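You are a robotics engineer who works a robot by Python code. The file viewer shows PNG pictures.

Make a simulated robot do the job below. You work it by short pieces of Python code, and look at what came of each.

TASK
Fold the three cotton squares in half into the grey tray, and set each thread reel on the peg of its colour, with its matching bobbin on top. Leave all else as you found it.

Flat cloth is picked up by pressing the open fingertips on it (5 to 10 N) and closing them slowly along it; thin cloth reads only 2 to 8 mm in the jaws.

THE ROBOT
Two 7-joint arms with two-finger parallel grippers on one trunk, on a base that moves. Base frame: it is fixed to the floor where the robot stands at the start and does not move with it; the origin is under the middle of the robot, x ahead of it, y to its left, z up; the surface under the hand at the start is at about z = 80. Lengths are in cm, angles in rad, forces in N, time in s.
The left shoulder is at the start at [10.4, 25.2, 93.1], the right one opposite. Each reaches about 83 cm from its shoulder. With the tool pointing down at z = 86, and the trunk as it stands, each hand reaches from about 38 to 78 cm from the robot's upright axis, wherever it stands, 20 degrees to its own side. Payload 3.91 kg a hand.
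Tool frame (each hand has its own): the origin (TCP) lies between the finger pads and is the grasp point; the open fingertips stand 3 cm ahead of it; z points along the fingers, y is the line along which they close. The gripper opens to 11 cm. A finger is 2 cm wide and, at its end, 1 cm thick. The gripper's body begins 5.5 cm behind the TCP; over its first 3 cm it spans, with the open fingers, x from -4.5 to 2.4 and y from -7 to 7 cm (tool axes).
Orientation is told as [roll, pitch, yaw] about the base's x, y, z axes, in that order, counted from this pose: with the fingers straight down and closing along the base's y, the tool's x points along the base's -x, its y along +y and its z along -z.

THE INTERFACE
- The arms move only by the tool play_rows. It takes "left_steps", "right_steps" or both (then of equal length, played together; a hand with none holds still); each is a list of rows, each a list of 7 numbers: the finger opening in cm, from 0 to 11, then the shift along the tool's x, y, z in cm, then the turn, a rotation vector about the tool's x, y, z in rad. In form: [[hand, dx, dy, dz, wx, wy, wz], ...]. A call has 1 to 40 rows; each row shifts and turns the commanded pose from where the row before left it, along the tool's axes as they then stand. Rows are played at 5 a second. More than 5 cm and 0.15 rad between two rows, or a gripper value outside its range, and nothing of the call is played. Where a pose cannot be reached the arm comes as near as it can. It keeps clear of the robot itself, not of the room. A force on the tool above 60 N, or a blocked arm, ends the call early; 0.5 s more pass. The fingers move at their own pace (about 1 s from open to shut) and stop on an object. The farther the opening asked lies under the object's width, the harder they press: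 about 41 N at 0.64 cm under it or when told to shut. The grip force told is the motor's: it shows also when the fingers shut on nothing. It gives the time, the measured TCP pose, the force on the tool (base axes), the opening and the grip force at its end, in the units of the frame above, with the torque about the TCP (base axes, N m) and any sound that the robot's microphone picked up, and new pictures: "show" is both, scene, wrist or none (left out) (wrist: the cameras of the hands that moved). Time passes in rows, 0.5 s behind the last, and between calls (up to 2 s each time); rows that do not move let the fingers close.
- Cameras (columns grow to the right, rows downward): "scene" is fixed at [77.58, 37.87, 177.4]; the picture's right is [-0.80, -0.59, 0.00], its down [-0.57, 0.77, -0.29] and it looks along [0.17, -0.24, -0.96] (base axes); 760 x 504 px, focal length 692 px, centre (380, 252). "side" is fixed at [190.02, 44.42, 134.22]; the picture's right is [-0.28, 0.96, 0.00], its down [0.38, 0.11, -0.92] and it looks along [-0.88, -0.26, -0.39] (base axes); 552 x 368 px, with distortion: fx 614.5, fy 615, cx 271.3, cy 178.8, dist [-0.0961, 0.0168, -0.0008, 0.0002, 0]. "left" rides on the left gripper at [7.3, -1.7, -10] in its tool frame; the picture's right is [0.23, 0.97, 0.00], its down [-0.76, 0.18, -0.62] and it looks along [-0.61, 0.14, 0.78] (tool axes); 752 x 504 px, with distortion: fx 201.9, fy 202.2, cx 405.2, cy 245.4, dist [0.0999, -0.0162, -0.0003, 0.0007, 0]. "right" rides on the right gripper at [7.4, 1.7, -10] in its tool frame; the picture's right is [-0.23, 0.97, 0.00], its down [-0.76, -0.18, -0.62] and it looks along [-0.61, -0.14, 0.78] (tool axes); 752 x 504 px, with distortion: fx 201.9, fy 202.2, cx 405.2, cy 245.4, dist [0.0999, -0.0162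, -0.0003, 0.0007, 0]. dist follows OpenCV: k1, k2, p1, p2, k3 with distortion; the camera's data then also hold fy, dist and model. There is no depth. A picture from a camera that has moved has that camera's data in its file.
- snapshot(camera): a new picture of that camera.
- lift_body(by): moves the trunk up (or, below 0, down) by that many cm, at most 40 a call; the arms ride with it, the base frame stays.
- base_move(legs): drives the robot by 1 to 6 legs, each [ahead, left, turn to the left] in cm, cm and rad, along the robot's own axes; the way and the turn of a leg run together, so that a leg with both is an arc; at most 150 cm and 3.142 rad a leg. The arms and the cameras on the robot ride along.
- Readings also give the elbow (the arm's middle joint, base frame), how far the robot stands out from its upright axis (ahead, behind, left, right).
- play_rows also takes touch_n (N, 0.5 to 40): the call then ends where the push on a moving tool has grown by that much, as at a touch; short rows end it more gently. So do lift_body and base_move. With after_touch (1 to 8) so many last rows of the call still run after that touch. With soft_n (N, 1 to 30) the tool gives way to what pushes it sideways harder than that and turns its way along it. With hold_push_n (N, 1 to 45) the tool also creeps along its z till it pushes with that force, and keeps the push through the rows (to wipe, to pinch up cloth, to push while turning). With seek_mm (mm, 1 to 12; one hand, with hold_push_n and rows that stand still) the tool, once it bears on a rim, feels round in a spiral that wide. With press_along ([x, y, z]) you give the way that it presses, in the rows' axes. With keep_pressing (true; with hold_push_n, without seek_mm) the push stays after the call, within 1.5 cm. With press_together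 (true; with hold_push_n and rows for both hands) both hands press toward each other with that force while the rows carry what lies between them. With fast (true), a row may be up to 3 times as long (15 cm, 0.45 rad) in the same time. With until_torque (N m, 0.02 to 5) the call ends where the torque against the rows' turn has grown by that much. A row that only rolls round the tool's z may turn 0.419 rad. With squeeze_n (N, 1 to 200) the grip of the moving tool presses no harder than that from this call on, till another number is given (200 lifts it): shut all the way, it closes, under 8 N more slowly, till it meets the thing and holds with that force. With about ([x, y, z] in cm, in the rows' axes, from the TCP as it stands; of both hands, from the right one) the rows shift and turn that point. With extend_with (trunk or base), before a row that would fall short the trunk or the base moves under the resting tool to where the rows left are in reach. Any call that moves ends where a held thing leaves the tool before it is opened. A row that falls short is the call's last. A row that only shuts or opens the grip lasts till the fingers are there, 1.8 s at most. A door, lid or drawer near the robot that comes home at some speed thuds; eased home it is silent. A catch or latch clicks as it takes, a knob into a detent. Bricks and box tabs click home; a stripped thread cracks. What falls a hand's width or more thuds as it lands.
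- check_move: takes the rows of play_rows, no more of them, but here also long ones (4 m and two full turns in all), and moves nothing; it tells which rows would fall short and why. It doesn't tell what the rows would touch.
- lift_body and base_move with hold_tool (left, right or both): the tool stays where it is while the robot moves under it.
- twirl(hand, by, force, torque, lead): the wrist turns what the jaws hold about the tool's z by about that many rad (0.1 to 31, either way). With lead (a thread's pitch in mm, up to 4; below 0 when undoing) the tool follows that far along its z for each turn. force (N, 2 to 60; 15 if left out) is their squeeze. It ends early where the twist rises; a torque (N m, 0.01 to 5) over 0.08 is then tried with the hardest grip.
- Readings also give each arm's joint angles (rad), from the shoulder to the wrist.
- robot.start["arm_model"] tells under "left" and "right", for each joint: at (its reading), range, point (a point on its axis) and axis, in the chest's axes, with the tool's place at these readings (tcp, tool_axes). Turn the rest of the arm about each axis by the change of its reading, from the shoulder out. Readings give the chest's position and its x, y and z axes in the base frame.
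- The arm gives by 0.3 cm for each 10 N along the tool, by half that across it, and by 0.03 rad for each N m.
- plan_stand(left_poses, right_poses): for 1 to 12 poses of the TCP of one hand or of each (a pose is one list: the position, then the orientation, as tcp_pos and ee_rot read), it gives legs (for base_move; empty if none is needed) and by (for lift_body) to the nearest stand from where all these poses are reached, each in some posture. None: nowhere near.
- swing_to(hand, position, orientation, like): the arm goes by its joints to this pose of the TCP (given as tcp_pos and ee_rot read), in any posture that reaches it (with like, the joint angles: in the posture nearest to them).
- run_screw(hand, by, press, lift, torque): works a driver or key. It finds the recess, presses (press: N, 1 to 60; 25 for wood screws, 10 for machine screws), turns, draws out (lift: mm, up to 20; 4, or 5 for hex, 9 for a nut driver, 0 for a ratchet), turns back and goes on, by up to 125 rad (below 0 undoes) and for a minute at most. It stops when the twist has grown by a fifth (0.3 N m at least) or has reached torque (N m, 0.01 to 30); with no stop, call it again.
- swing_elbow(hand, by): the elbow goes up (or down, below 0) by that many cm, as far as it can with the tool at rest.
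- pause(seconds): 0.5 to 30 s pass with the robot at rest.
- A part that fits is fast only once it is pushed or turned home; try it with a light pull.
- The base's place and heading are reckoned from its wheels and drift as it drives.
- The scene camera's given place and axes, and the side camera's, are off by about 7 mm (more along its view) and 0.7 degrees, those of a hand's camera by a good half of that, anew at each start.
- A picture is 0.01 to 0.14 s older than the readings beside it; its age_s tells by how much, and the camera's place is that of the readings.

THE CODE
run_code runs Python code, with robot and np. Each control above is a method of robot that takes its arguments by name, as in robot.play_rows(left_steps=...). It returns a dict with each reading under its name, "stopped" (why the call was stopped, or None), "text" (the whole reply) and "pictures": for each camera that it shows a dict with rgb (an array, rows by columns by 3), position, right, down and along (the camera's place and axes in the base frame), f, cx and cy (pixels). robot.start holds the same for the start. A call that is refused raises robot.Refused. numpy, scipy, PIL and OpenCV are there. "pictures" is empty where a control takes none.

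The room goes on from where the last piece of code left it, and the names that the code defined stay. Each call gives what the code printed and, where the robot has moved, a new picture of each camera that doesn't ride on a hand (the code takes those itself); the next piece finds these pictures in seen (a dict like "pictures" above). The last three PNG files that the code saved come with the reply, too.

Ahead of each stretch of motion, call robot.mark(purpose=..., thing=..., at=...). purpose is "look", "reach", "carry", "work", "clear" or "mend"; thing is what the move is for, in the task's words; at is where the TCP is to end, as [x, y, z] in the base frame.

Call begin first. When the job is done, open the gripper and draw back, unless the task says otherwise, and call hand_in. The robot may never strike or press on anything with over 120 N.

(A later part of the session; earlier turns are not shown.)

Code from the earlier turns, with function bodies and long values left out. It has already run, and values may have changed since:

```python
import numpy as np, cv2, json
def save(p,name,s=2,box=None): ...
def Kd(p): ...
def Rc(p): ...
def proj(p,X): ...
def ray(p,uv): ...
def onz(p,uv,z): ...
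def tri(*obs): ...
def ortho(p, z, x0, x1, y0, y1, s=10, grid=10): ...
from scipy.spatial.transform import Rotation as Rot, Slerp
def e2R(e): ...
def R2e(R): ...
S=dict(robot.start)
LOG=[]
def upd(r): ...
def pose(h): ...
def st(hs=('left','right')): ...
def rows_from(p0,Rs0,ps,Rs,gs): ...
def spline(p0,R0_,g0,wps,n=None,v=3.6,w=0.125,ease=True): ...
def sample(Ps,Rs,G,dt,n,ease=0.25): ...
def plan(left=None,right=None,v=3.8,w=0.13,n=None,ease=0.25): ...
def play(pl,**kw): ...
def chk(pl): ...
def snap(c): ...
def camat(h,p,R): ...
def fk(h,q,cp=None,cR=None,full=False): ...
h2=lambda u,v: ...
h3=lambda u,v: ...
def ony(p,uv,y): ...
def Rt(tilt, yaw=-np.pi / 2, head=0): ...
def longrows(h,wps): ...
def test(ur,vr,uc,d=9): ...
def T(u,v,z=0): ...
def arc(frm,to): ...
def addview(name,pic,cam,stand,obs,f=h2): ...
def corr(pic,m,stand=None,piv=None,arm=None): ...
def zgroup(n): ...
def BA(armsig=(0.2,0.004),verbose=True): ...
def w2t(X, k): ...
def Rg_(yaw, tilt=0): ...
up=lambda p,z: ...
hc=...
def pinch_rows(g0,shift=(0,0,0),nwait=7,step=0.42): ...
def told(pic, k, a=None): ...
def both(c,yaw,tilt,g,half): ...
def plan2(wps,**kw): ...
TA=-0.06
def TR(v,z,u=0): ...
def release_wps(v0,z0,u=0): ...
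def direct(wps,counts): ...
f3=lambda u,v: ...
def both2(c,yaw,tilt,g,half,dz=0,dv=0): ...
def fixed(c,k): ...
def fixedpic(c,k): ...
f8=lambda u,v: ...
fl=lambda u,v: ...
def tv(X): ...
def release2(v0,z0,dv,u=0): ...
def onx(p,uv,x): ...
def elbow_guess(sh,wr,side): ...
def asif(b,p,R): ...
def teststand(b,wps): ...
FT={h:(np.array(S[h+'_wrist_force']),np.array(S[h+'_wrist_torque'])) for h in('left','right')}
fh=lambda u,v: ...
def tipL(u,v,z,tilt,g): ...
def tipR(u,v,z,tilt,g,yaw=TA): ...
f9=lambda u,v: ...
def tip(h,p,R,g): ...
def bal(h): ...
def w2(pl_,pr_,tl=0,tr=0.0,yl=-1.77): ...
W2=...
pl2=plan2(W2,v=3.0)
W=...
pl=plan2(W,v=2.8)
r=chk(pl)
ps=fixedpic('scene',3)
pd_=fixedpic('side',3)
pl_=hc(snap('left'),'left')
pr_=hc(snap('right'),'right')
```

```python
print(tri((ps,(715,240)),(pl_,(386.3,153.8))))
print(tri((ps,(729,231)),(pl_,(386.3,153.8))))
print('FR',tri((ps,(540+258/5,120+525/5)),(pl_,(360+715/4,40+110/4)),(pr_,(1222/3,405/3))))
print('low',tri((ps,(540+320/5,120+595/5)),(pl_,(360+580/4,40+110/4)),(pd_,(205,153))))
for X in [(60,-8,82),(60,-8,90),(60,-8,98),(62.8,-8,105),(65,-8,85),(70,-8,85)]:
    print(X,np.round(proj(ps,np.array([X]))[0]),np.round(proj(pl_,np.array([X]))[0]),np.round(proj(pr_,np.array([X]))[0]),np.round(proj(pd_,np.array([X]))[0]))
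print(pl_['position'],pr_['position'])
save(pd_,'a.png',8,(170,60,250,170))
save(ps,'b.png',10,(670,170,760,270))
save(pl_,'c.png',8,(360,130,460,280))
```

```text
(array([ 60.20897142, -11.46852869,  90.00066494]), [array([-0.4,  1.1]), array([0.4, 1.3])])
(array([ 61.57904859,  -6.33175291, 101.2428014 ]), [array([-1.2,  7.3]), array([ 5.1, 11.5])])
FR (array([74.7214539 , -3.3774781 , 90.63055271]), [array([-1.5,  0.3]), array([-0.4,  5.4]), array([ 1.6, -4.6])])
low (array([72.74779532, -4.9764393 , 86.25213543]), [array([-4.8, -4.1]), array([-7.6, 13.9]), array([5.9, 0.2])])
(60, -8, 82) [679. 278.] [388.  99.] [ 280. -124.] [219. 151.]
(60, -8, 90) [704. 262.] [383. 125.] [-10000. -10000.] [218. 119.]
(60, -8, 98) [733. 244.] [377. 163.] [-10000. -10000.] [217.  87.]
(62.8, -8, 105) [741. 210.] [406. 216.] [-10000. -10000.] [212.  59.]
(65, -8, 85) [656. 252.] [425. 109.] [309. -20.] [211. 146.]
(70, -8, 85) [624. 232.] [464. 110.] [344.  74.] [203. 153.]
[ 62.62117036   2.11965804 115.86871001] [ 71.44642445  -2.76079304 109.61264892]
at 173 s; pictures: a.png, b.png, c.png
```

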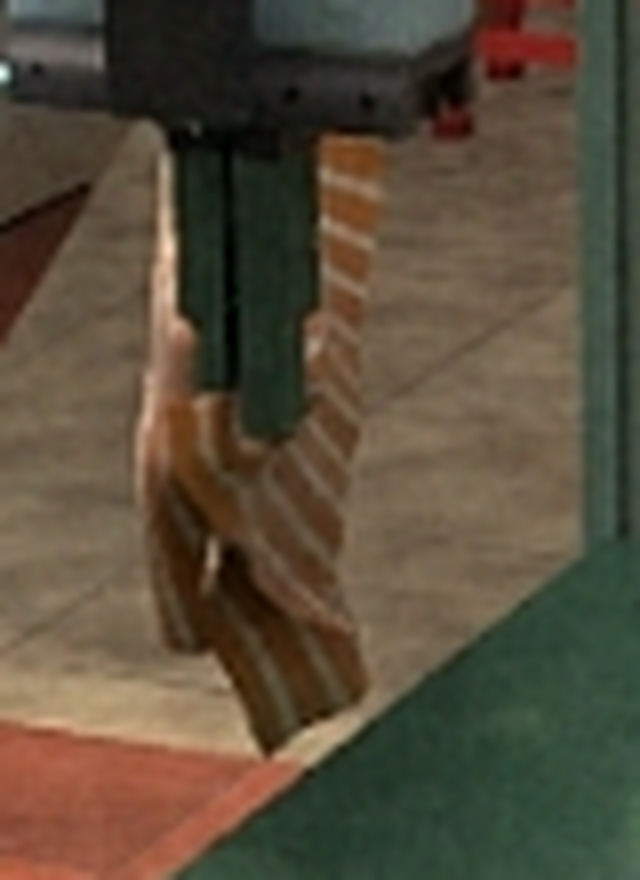

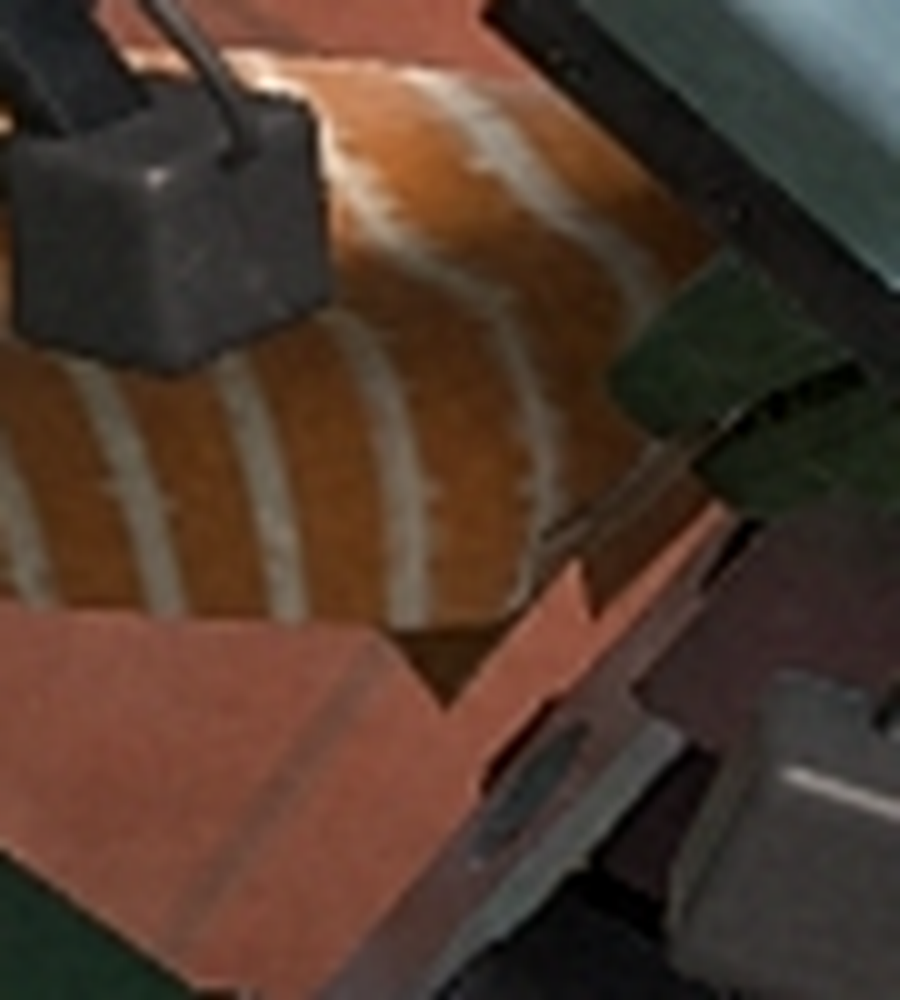

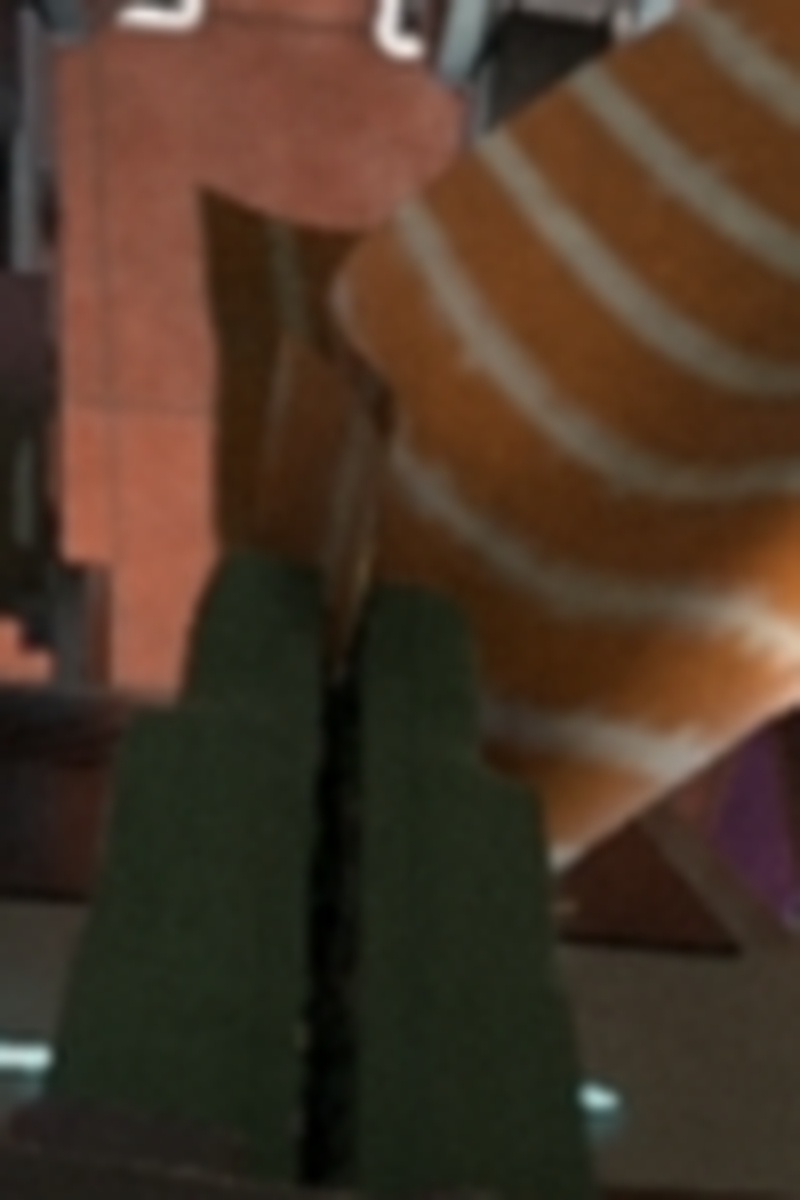

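```python
def plane(p,a,b):
    n=np.cross(ray(p,a),ray(p,b)); n/=np.linalg.norm(n); return n,n@np.array(p['position'])
P1=plane(ps,(626,176),(720,178)); P2=plane(pl_,(360+760/4,40+470/4),(360+290/4,40+785/4)); P3=plane(pr_,(1000/3,568/3),(300/3,205/3)); P4=plane(pd_,(170+160/8,60+130/8),(170+138/8,60+480/8))
for x in (64,68,72,75):
    for nm,(A,B) in dict(sl=(P1,P2),sr=(P1,P3),sd=(P1,P4),lr=(P2,P3)).items():
        X=np.linalg.solve(np.array([A[0],B[0],[1,0,0]]),[A[1],B[1],x]); print(nm,np.round(X,1),end='  ')
    print()
for nm,uv in dict(a=(170+165/8,60+650/8),b=(170+270/8,60+755/8),c=(170+368/8,60+690/8),d=(170+355/8,60+635/8)).items():
    print(nm,[np.round(onx(pd_,uv,x),1).tolist() for x in (60,66,72,78)])
print('NL in side',proj(pd_,np.array([[60.2,-11.5,90]])))
```

```text
sl [ 64.  -12.1 104.5]  sr [ 64.   -8.9 110.4]  sd [ 64.  -12.9 103.1]  lr [ 64.  -14.9 102.4]  
sl [ 68.  -10.7 102. ]  sr [ 68.   -8.2 106.6]  sd [ 68.  -11.5 100.5]  lr [ 68.  -12.8 100.4]  
sl [72.  -9.2 99.5]  sr [ 72.   -7.5 102.7]  sd [ 72.  -10.1  97.8]  lr [ 72.  -10.7  98.5]  
sl [75.  -8.1 97.7]  sr [75.  -7.  99.8]  sd [75.  -9.1 95.9]  lr [75.  -9.1 97. ]  
a [[60.0, -15.5, 83.6], [66.0, -12.8, 85.9], [72.0, -10.1, 88.3], [78.0, -7.4, 90.6]]
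b [[60.0, -12.1, 80.5], [66.0, -9.6, 83.0], [72.0, -7.0, 85.5], [78.0, -4.5, 87.9]]
c [[60.0, -8.8, 83.0], [66.0, -6.4, 85.4], [72.0, -4.0, 87.7], [78.0, -1.6, 90.1]]
d [[60.0, -9.1, 84.8], [66.0, -6.7, 87.0], [72.0, -4.3, 89.3], [78.0, -1.9, 91.6]]
NL in side [[204.30280761 118.13146848]]
at 173 s; pictures: none, as the robot has not moved
```

```python
W=[w2((62.6,-8.3,98),(78.8,-5.2,93),-0.22,0),w2((62.6,-7,92),(79.4,-4.5,89.3),-0.18,0),w2((62.8,-0.5,88),(79.8,-2,87),-0.08,0),w2((63.2,7,84.5),(79.9,1.2,85.3),0,0),w2((63.6,12.6,81.2),(78.6,3.5,84.5),0,0)]
pl=plan2(W,v=2.2); r=chk(pl)
if 'short' not in r['text']:
    robot.mark(purpose="mend",thing="orange cotton square",at=W[-1]['left'][0].tolist())
    play(pl); st()
    p=snap('left'); save(p,'left.png',1.5)
    p=snap('right'); save(p,'right.png',1.5)
    p=snap('side'); save(p,'side.png',4,(150,100,380,220))
```

```text
17.2 17.2 17.1 17.7 17.9 19 rows: every row is in reach
t 177.6 stopped: None base [57.81, -38.0, 1.497] chest [58.24, -31.49, 104.3]
  left [63.71, 12.6, 83.85] [0.002, -0.005, -1.773] F [0.4, -0.4, 0.2] open 0.2 g 40.9 elb [33.8, 5.39, 104.31] q [2.204, 0.145, -1.632, 1.503, 1.62, -1.518, -1.916]
  right [78.59, 3.48, 87.63] [-0.002, 0.0, -0.058] F [0.0, 0.4, 0.3] open 0.2 g 13.5 elb [107.09, -8.41, 107.6] q [2.351, 0.801, -1.672, 2.154, -1.442, 1.529, -0.243]
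at 178 s; pictures: scene, side, left.png, right.png, side.png
```

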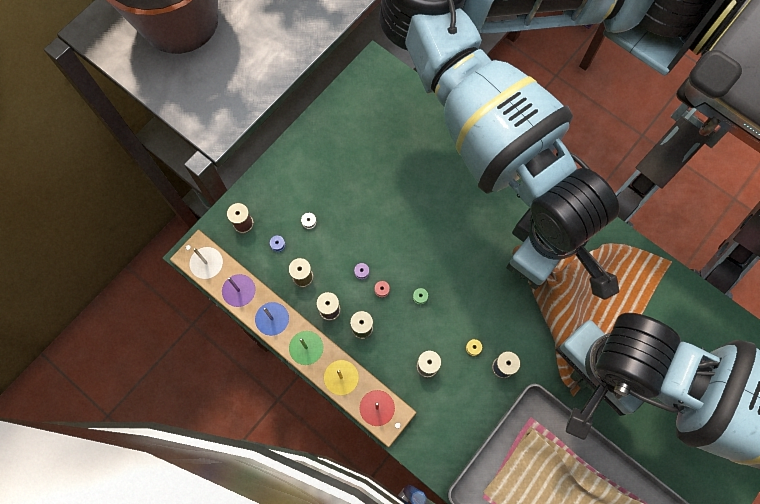

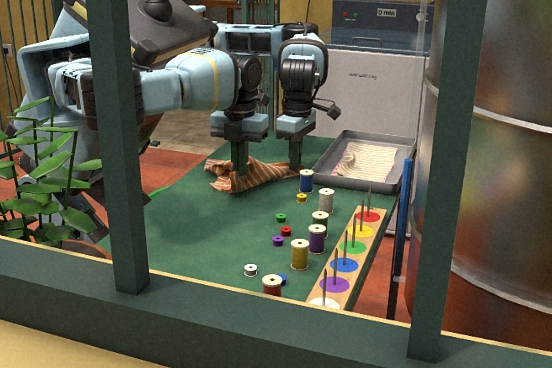

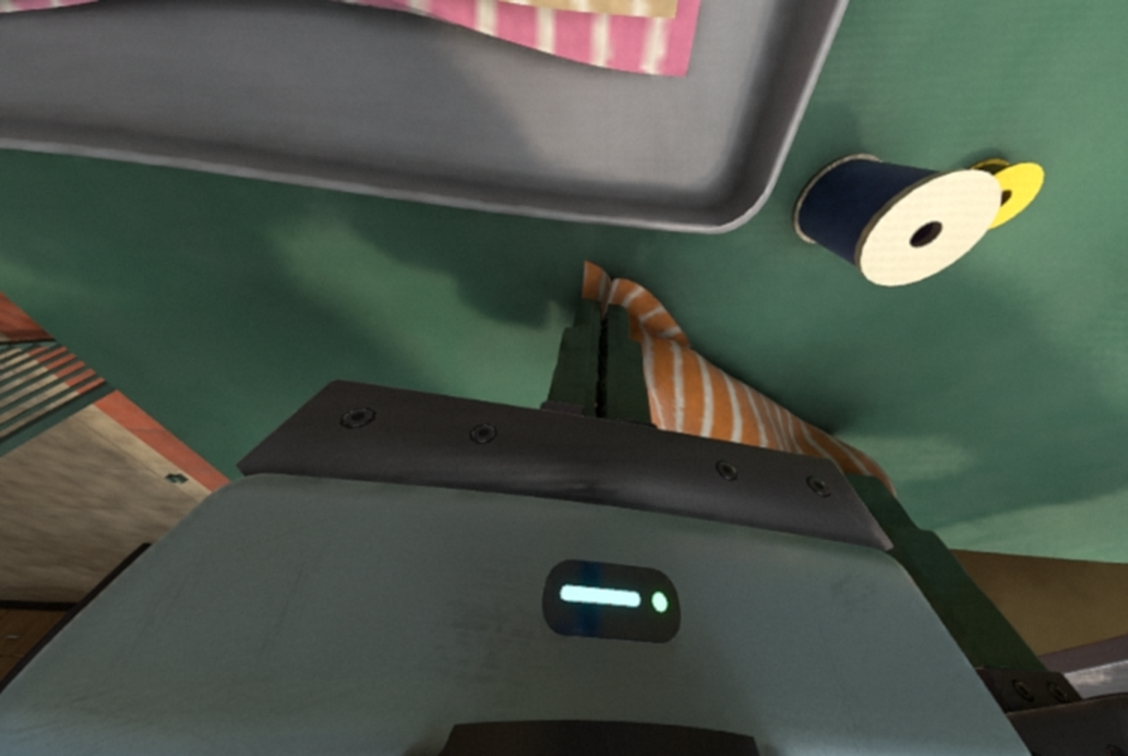

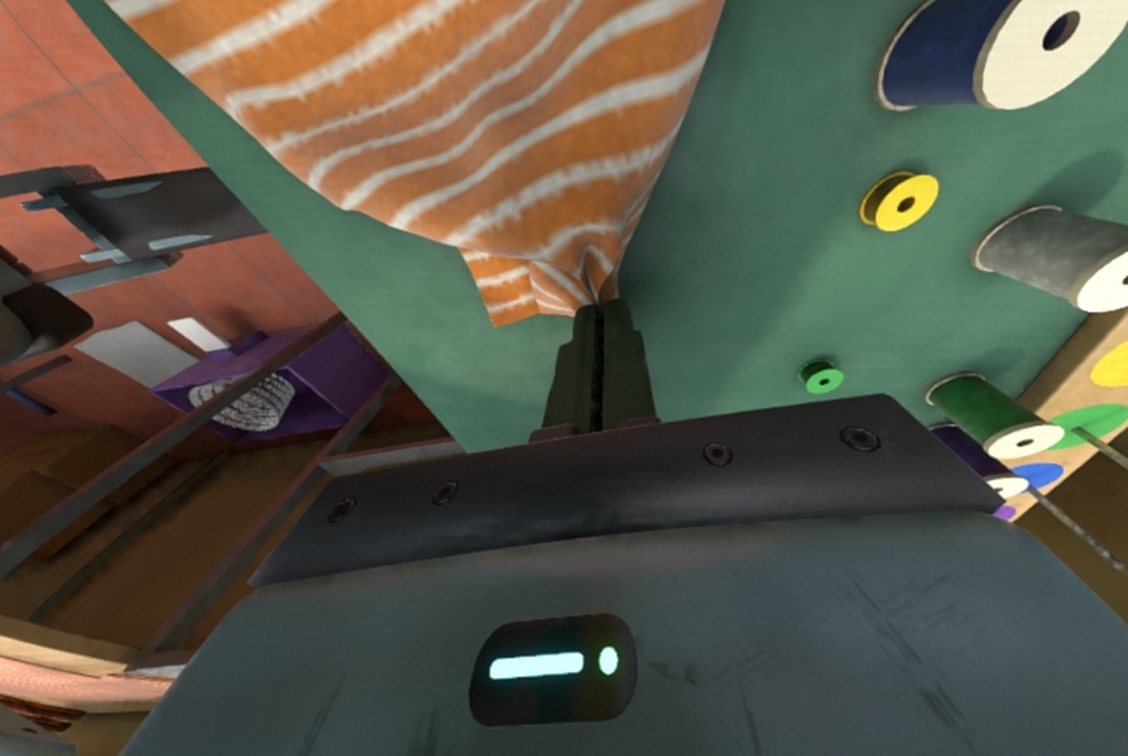

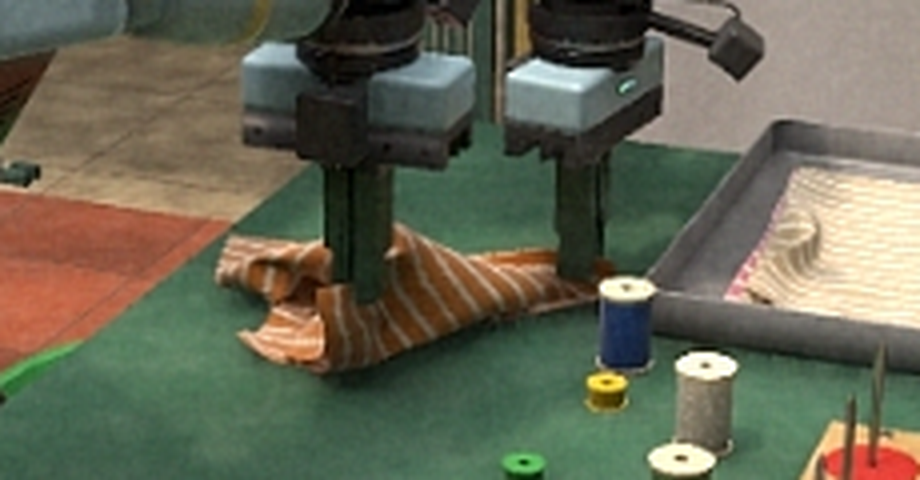

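```python
ps=fixedpic('scene',3); 
save(ortho(ps,80.1,52,88,-14,20,s=28,grid=5),'a.png',1)
pr_=hc(snap('right'),'right')
save(ortho(pr_,80.5,52,88,-14,20,s=28,grid=5),'b.png',1)
```

```text
at 178 s; pictures: a.png, b.png
```

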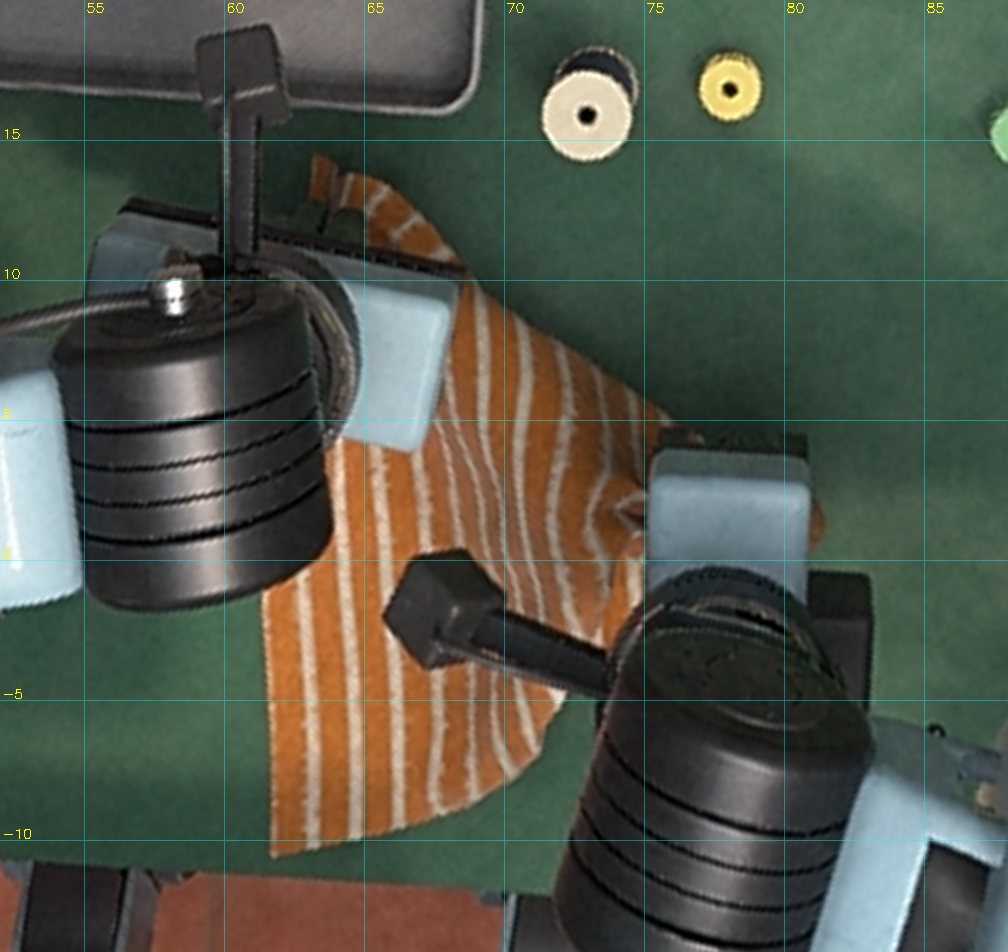

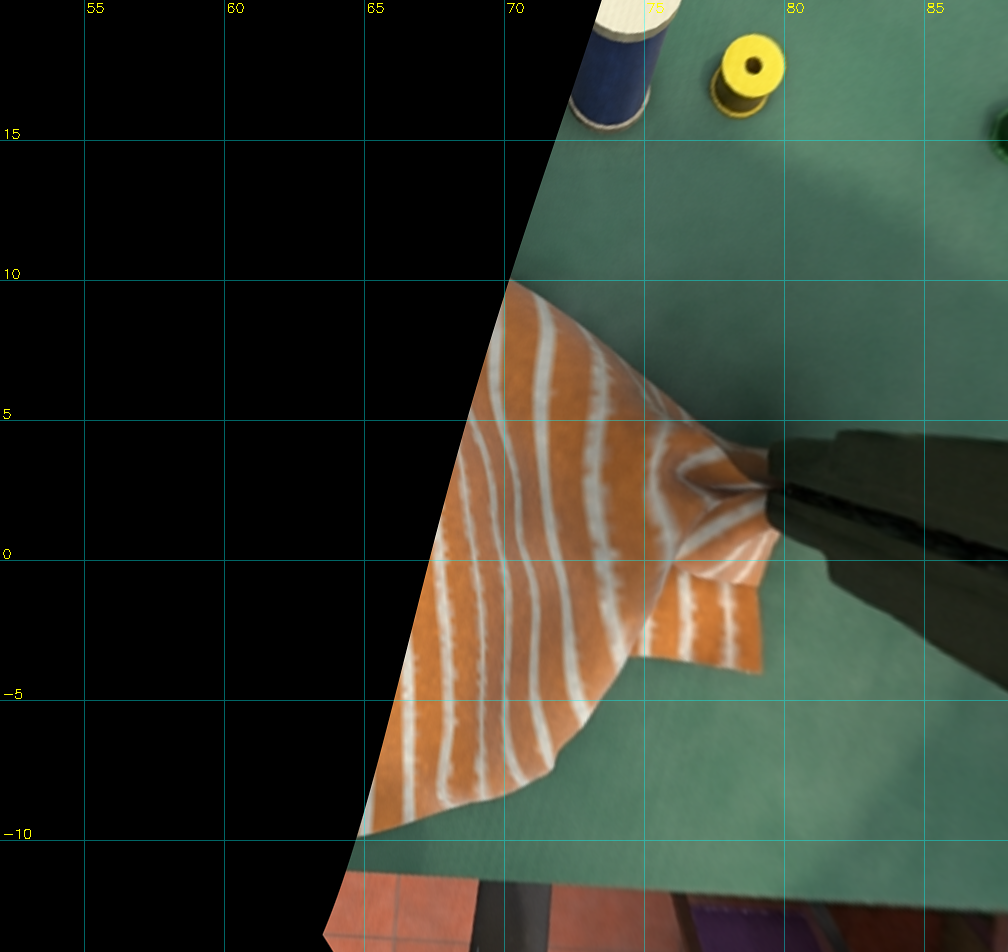

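```python
def w3(pl_,yl,gl,pr_):
    d={}; d.update(tip('left',pl_,Rg_(yl,0),gl)); d.update(tip('right',pr_,Rg_(TA,0),0)); return d
W=[w3((63.4,12.6,81.0),-1.77,2.2,(78.6,3.5,84.5)),w3((63.0,12.4,83.0),-1.74,3.0,(79.4,3.2,84.6)),w3((61.5,9,87),-1.2,4.5,(82,2.2,85)),w3((62.0,4.5,87),-0.5,6,(82.6,1.9,85)),w3((64.2,2.0,84.5),0.0,6,(82.7,1.8,85))]
pl=direct(W,[3,2,4,5,4]); r=chk(pl)
if 'short' not in r['text']:
    robot.mark(purpose="mend",thing="orange cotton square",at=W[-1]['left'][0].tolist())
    play(pl); st()
    ps=fixedpic('scene',3); save(ortho(ps,80.1,52,88,-14,20,s=28,grid=5),'a.png',1)
    pl_=hc(snap('left'),'left'); save(ortho(pl_,80.0,52,88,-14,20,s=28,grid=5),'b.png',1); save(pl_,'left.png',1.5)
```

```text
18 rows: every row is in reach
t 181.5 stopped: None base [57.81, -38.0, 1.497] chest [58.24, -31.48, 104.28]
  left [64.15, 1.99, 87.16] [0.003, 0.0, 0.002] F [0.5, 0.0, 0.0] open 6.0 g 0.1 elb [33.61, 4.9, 108.7] q [2.339, 0.15, -1.649, 1.859, 1.719, -1.473, 0.197]
  right [82.68, 1.85, 88.18] [-0.002, 0.0, -0.058] F [-0.1, 0.5, 0.2] open 0.2 g 14.6 elb [110.21, -12.11, 107.61] q [2.382, 0.946, -1.682, 2.224, -1.429, 1.546, -0.316]
at 182 s; pictures: scene, side, a.png, b.png, left.png
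```

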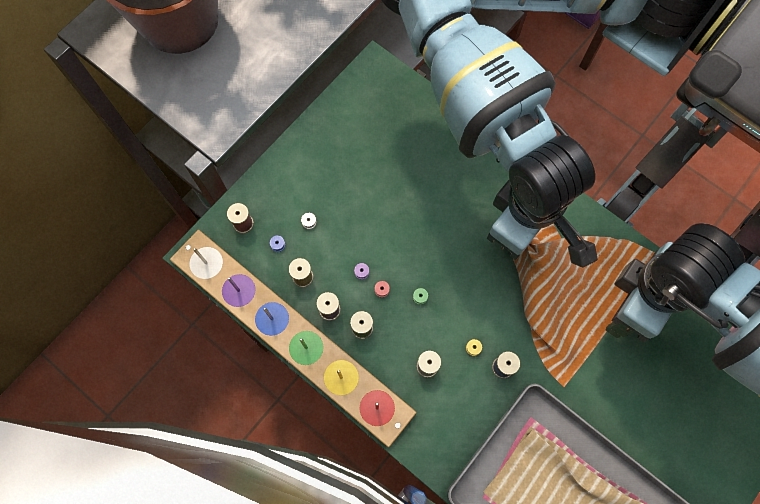

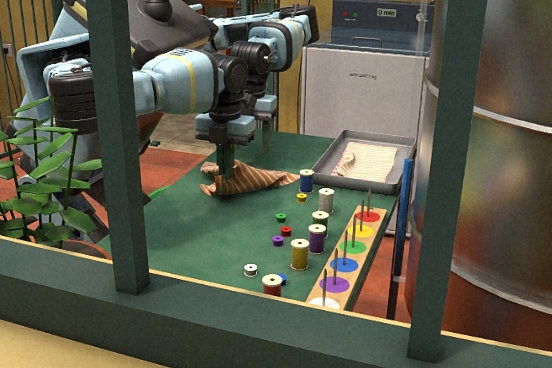

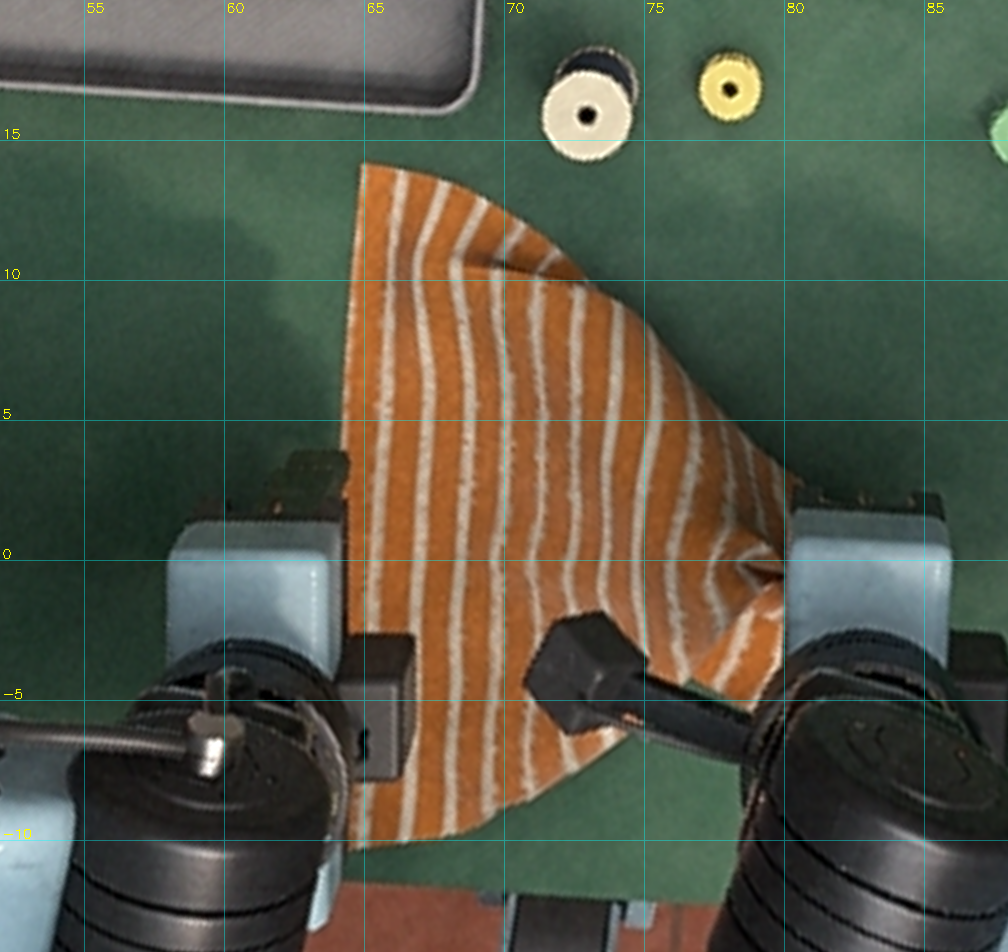

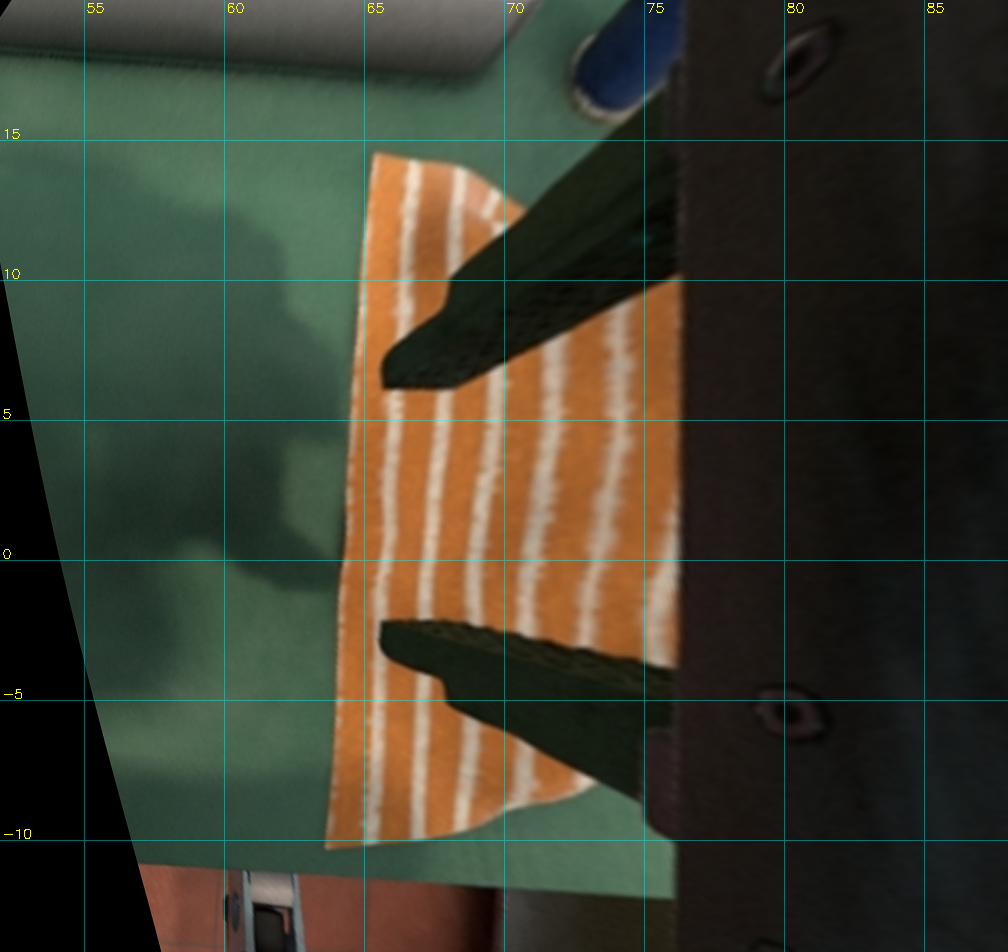

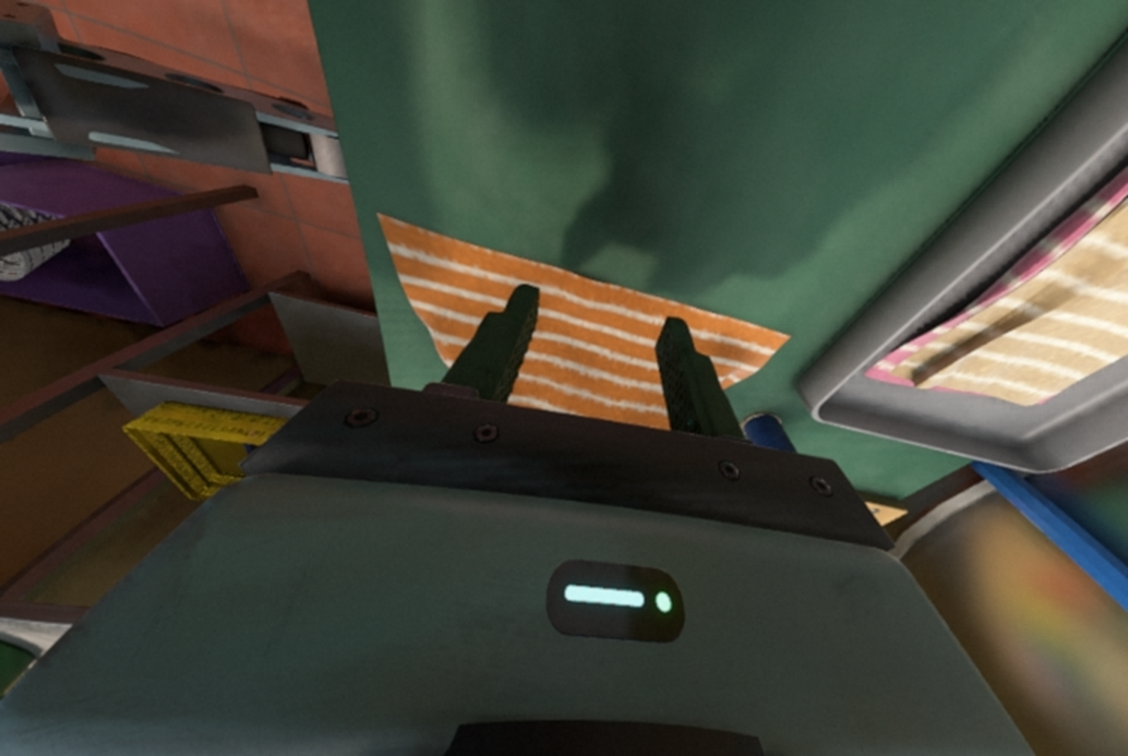

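```python
for i,l in enumerate(LOG):
    if 'clock' in l and 'left_tcp_pos' in l:
        print(i,l['clock'],str(l.get('stopped'))[:25],'L',l['left_tcp_pos'],l['left_ee_rot'][:2],l['left_opening'],l['left_wrist_force'][2],'R',l['right_tcp_pos'],l['right_ee_rot'][:2],l['right_opening'],l['right_wrist_force'][2])
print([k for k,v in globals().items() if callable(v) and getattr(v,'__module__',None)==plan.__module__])
```

```text
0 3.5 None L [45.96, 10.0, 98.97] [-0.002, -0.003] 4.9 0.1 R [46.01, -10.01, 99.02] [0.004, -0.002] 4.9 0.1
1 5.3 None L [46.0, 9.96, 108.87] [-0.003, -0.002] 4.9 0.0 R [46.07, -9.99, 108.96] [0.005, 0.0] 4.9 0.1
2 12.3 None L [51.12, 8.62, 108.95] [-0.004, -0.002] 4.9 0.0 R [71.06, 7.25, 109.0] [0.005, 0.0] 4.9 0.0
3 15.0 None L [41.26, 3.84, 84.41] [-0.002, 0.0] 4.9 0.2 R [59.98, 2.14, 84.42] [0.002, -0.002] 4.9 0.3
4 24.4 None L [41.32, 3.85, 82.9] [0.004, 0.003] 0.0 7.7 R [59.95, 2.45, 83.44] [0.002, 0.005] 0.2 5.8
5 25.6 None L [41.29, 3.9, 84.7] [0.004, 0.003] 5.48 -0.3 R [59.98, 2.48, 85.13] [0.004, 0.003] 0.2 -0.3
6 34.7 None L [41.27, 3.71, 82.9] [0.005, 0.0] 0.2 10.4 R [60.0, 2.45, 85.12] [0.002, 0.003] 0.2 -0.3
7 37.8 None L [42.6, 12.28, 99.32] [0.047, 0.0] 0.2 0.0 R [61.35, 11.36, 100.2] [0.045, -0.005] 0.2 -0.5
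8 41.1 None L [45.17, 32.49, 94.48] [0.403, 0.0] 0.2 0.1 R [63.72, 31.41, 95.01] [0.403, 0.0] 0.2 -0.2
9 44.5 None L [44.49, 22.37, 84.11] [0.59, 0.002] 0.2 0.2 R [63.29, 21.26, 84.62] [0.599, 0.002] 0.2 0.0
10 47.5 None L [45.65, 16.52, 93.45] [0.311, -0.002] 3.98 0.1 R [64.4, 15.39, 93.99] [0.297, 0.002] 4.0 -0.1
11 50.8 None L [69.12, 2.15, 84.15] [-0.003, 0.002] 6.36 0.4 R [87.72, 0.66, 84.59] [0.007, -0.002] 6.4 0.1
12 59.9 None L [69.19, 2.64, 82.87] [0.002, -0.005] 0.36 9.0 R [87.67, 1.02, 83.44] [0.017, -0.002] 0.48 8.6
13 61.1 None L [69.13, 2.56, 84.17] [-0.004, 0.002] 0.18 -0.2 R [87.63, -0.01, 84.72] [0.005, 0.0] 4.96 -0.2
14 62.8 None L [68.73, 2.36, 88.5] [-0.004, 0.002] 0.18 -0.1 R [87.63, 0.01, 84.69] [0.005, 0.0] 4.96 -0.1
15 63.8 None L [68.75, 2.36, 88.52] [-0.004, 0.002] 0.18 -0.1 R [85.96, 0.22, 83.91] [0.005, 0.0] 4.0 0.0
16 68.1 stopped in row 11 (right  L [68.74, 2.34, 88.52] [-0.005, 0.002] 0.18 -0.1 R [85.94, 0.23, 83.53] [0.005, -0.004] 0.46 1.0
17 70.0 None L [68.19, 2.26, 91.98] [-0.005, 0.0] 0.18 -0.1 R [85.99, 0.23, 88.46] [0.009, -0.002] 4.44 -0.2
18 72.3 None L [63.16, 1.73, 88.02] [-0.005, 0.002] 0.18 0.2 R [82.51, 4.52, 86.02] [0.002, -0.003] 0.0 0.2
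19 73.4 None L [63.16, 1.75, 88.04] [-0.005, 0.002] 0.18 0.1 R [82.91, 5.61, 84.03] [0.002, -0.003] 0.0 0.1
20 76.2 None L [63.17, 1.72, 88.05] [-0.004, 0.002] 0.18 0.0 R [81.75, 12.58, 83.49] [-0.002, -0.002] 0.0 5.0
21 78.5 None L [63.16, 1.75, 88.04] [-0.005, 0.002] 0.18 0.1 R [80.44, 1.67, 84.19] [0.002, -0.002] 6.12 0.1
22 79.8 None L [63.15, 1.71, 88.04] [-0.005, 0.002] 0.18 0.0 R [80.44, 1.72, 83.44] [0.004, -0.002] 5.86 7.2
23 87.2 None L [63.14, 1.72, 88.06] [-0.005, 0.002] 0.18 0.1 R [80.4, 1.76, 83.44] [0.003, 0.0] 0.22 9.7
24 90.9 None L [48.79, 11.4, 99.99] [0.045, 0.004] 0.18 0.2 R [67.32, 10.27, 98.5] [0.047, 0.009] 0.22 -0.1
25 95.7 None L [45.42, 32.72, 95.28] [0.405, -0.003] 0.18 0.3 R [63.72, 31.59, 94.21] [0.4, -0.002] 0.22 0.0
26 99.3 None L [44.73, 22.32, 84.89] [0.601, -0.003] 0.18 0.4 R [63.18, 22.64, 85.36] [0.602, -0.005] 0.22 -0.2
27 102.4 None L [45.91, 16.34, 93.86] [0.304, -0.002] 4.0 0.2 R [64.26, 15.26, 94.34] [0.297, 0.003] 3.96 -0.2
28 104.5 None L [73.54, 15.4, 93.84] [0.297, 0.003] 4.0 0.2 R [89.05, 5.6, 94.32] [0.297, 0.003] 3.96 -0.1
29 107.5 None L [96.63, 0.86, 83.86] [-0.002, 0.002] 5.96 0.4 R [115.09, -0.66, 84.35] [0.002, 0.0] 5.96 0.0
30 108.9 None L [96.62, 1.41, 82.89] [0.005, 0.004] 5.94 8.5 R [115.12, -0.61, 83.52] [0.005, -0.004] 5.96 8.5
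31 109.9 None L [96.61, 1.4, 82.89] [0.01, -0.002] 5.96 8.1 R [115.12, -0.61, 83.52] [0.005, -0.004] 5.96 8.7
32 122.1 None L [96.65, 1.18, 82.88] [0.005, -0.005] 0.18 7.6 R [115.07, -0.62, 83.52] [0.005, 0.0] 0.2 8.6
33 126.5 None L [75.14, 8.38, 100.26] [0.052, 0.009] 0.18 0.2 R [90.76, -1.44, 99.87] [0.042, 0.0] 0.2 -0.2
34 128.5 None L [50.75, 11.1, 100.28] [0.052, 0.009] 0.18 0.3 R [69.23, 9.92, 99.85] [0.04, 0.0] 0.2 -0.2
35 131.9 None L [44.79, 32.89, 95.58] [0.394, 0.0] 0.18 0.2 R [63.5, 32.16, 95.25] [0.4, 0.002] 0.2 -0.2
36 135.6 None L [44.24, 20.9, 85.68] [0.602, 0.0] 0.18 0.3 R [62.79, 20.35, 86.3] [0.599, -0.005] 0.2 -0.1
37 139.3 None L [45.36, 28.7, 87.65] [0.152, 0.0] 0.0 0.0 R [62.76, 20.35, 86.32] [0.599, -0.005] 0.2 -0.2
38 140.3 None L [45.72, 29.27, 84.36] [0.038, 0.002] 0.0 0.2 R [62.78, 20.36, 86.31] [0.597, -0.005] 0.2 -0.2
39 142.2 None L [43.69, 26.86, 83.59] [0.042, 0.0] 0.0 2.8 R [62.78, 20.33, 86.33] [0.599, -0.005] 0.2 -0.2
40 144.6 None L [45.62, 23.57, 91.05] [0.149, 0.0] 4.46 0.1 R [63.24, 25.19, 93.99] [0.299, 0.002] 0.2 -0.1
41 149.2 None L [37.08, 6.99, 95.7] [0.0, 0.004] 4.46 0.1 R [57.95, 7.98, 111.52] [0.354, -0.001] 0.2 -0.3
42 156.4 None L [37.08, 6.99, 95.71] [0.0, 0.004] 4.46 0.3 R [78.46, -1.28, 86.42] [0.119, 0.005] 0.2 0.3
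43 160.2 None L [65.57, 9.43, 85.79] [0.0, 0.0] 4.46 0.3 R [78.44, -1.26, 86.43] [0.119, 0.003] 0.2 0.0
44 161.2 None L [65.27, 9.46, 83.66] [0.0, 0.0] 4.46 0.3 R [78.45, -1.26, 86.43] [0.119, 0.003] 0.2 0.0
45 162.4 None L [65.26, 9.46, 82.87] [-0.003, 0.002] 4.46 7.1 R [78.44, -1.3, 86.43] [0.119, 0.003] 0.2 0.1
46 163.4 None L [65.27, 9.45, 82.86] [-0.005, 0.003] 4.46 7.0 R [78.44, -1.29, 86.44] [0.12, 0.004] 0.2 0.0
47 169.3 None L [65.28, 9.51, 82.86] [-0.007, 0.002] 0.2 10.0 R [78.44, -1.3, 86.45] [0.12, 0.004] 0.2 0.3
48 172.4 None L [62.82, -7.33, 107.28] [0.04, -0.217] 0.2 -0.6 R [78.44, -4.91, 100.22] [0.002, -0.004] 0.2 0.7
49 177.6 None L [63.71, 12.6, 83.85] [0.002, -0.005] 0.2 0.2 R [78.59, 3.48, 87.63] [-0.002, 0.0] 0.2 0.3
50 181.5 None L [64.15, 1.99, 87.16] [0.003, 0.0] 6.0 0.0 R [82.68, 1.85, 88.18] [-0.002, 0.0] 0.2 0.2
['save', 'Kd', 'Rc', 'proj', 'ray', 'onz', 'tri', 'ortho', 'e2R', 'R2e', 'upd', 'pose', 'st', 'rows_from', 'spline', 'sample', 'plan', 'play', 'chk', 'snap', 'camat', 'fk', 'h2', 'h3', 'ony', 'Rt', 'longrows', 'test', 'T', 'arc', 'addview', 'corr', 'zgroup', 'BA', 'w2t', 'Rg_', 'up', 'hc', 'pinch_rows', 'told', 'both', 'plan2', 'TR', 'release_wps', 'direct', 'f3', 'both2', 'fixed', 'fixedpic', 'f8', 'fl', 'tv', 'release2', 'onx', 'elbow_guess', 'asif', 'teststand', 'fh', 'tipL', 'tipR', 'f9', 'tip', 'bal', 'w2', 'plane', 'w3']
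at 182 s; pictures: none, as the robot has not moved
```

```python
Rr=Rot.from_euler('y',0.12).as_matrix()@Rg_(TA,0)
print(Rr[:,2])
W=[{**tip('left',(67.1,2.05,81.0),Rg_(-0.068,0),6.0),**tip('right',(82.9,1.5,84.2),Rr,0)}]
pl=plan2(W,v=2.0); r=chk(pl)
if 'short' not in r['text']:
    robot.mark(purpose="reach",thing="orange cotton square",at=[67.1,2.05,82.9])
    play(pl); st()
    FT['left']=(np.array(S['left_wrist_force']),np.array(S['left_wrist_torque']))
    pl_=hc(snap('left'),'left'); save(ortho(pl_,80.0,58,80,-14,18,s=30,grid=2),'b.png',1); save(pl_,'left.png',1.5)
```

```text
[-0.11971221  0.         -0.99280864]
3 rows: every row is in reach
t 182.5 stopped: None base [57.82, -38.0, 1.497] chest [58.25, -31.49, 104.33]
  left [67.22, 2.03, 83.72] [0.002, 0.003, -0.066] F [0.3, -0.1, 0.1] open 6.0 g 0.0 elb [36.82, 4.99, 107.01] q [2.288, 0.052, -1.705, 1.763, 1.669, -1.426, 0.129]
  right [83.31, 1.53, 87.43] [-0.007, 0.12, -0.064] F [-0.3, 0.5, 0.5] open 0.2 g 14.3 elb [112.01, -14.48, 106.31] q [2.335, 1.04, -1.662, 2.239, -1.417, 1.454, -0.386]
at 183 s; pictures: scene, side, b.png, left.png
```

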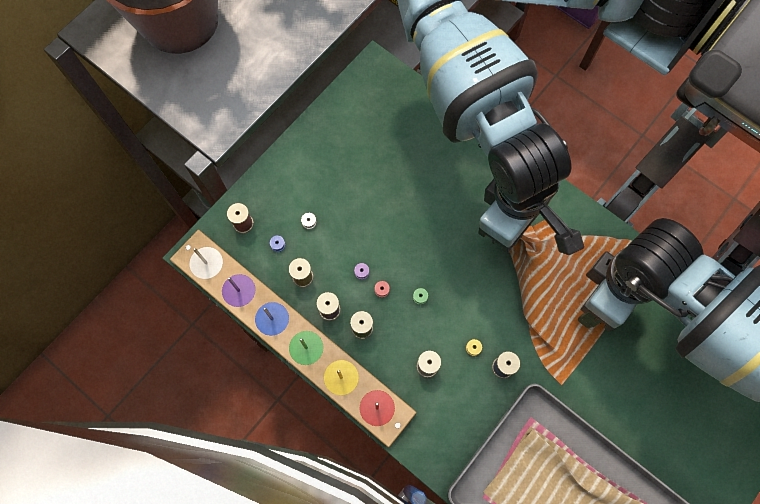

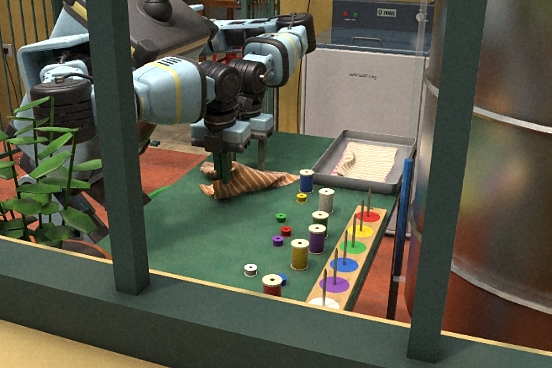

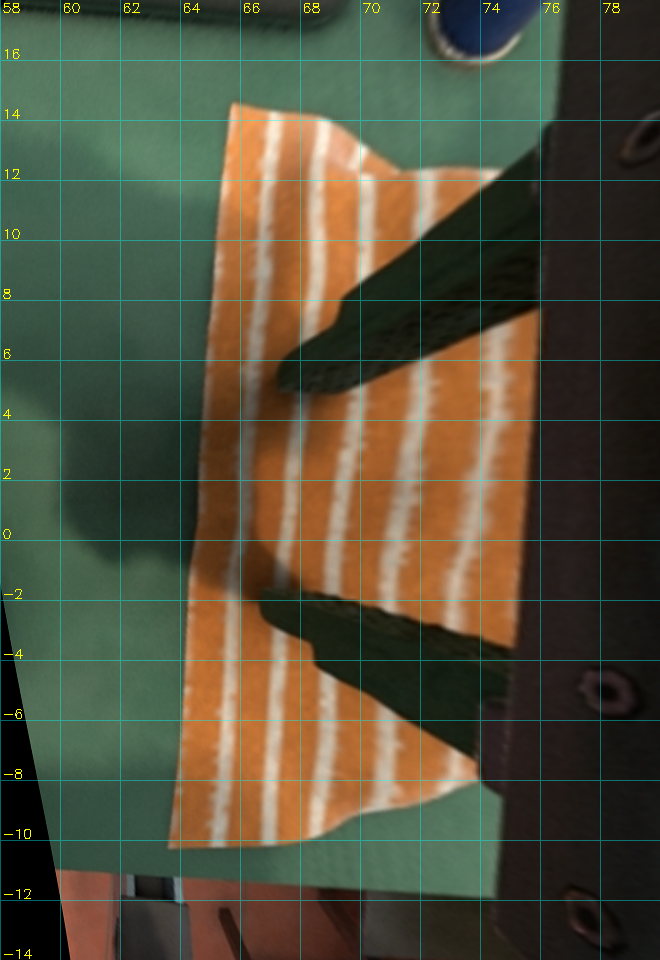

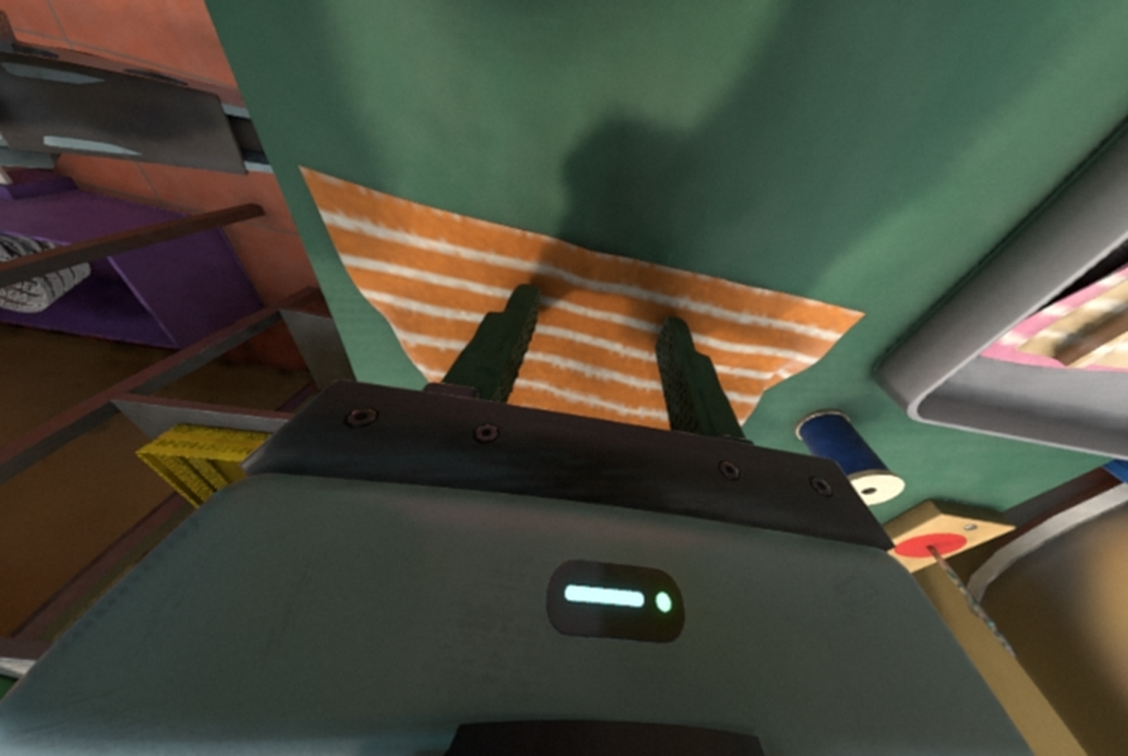

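```python
robot.mark(purpose="mend",thing="orange cotton square",at=[67.25,2.6,82.9])
r=upd(robot.play_rows(left_steps=[[6,0,0.55,0.3,0.003,0,0],[6,0,0,0.35,0,0,0]]))
r=upd(robot.play_rows(left_steps=[[6,0,0,0,0,0,0]]*4,hold_push_n=8,keep_pressing=True))
st(['left']); c=bal('left')
pl_=hc(snap('left'),'left'); save(ortho(pl_,80.0,58,80,-14,18,s=30,grid=2),'b.png',1)
```

```text
t 184.2 stopped: None base [57.81, -38.0, 1.497] chest [58.22, -31.53, 104.33]
  left [67.16, 2.54, 82.92] [0.003, 0.003, -0.068] F [-0.3, -0.5, 9.3] open 6.0 g 0.6 elb [36.81, 5.0, 106.41] q [2.272, 0.052, -1.716, 1.747, 1.651, -1.419, 0.113]
left [ 0.6 -0.4 -9.2] [-0.    0.13  0.01] load centre along tool y (cm) 0.15
at 184 s; pictures: scene, side, b.png
```

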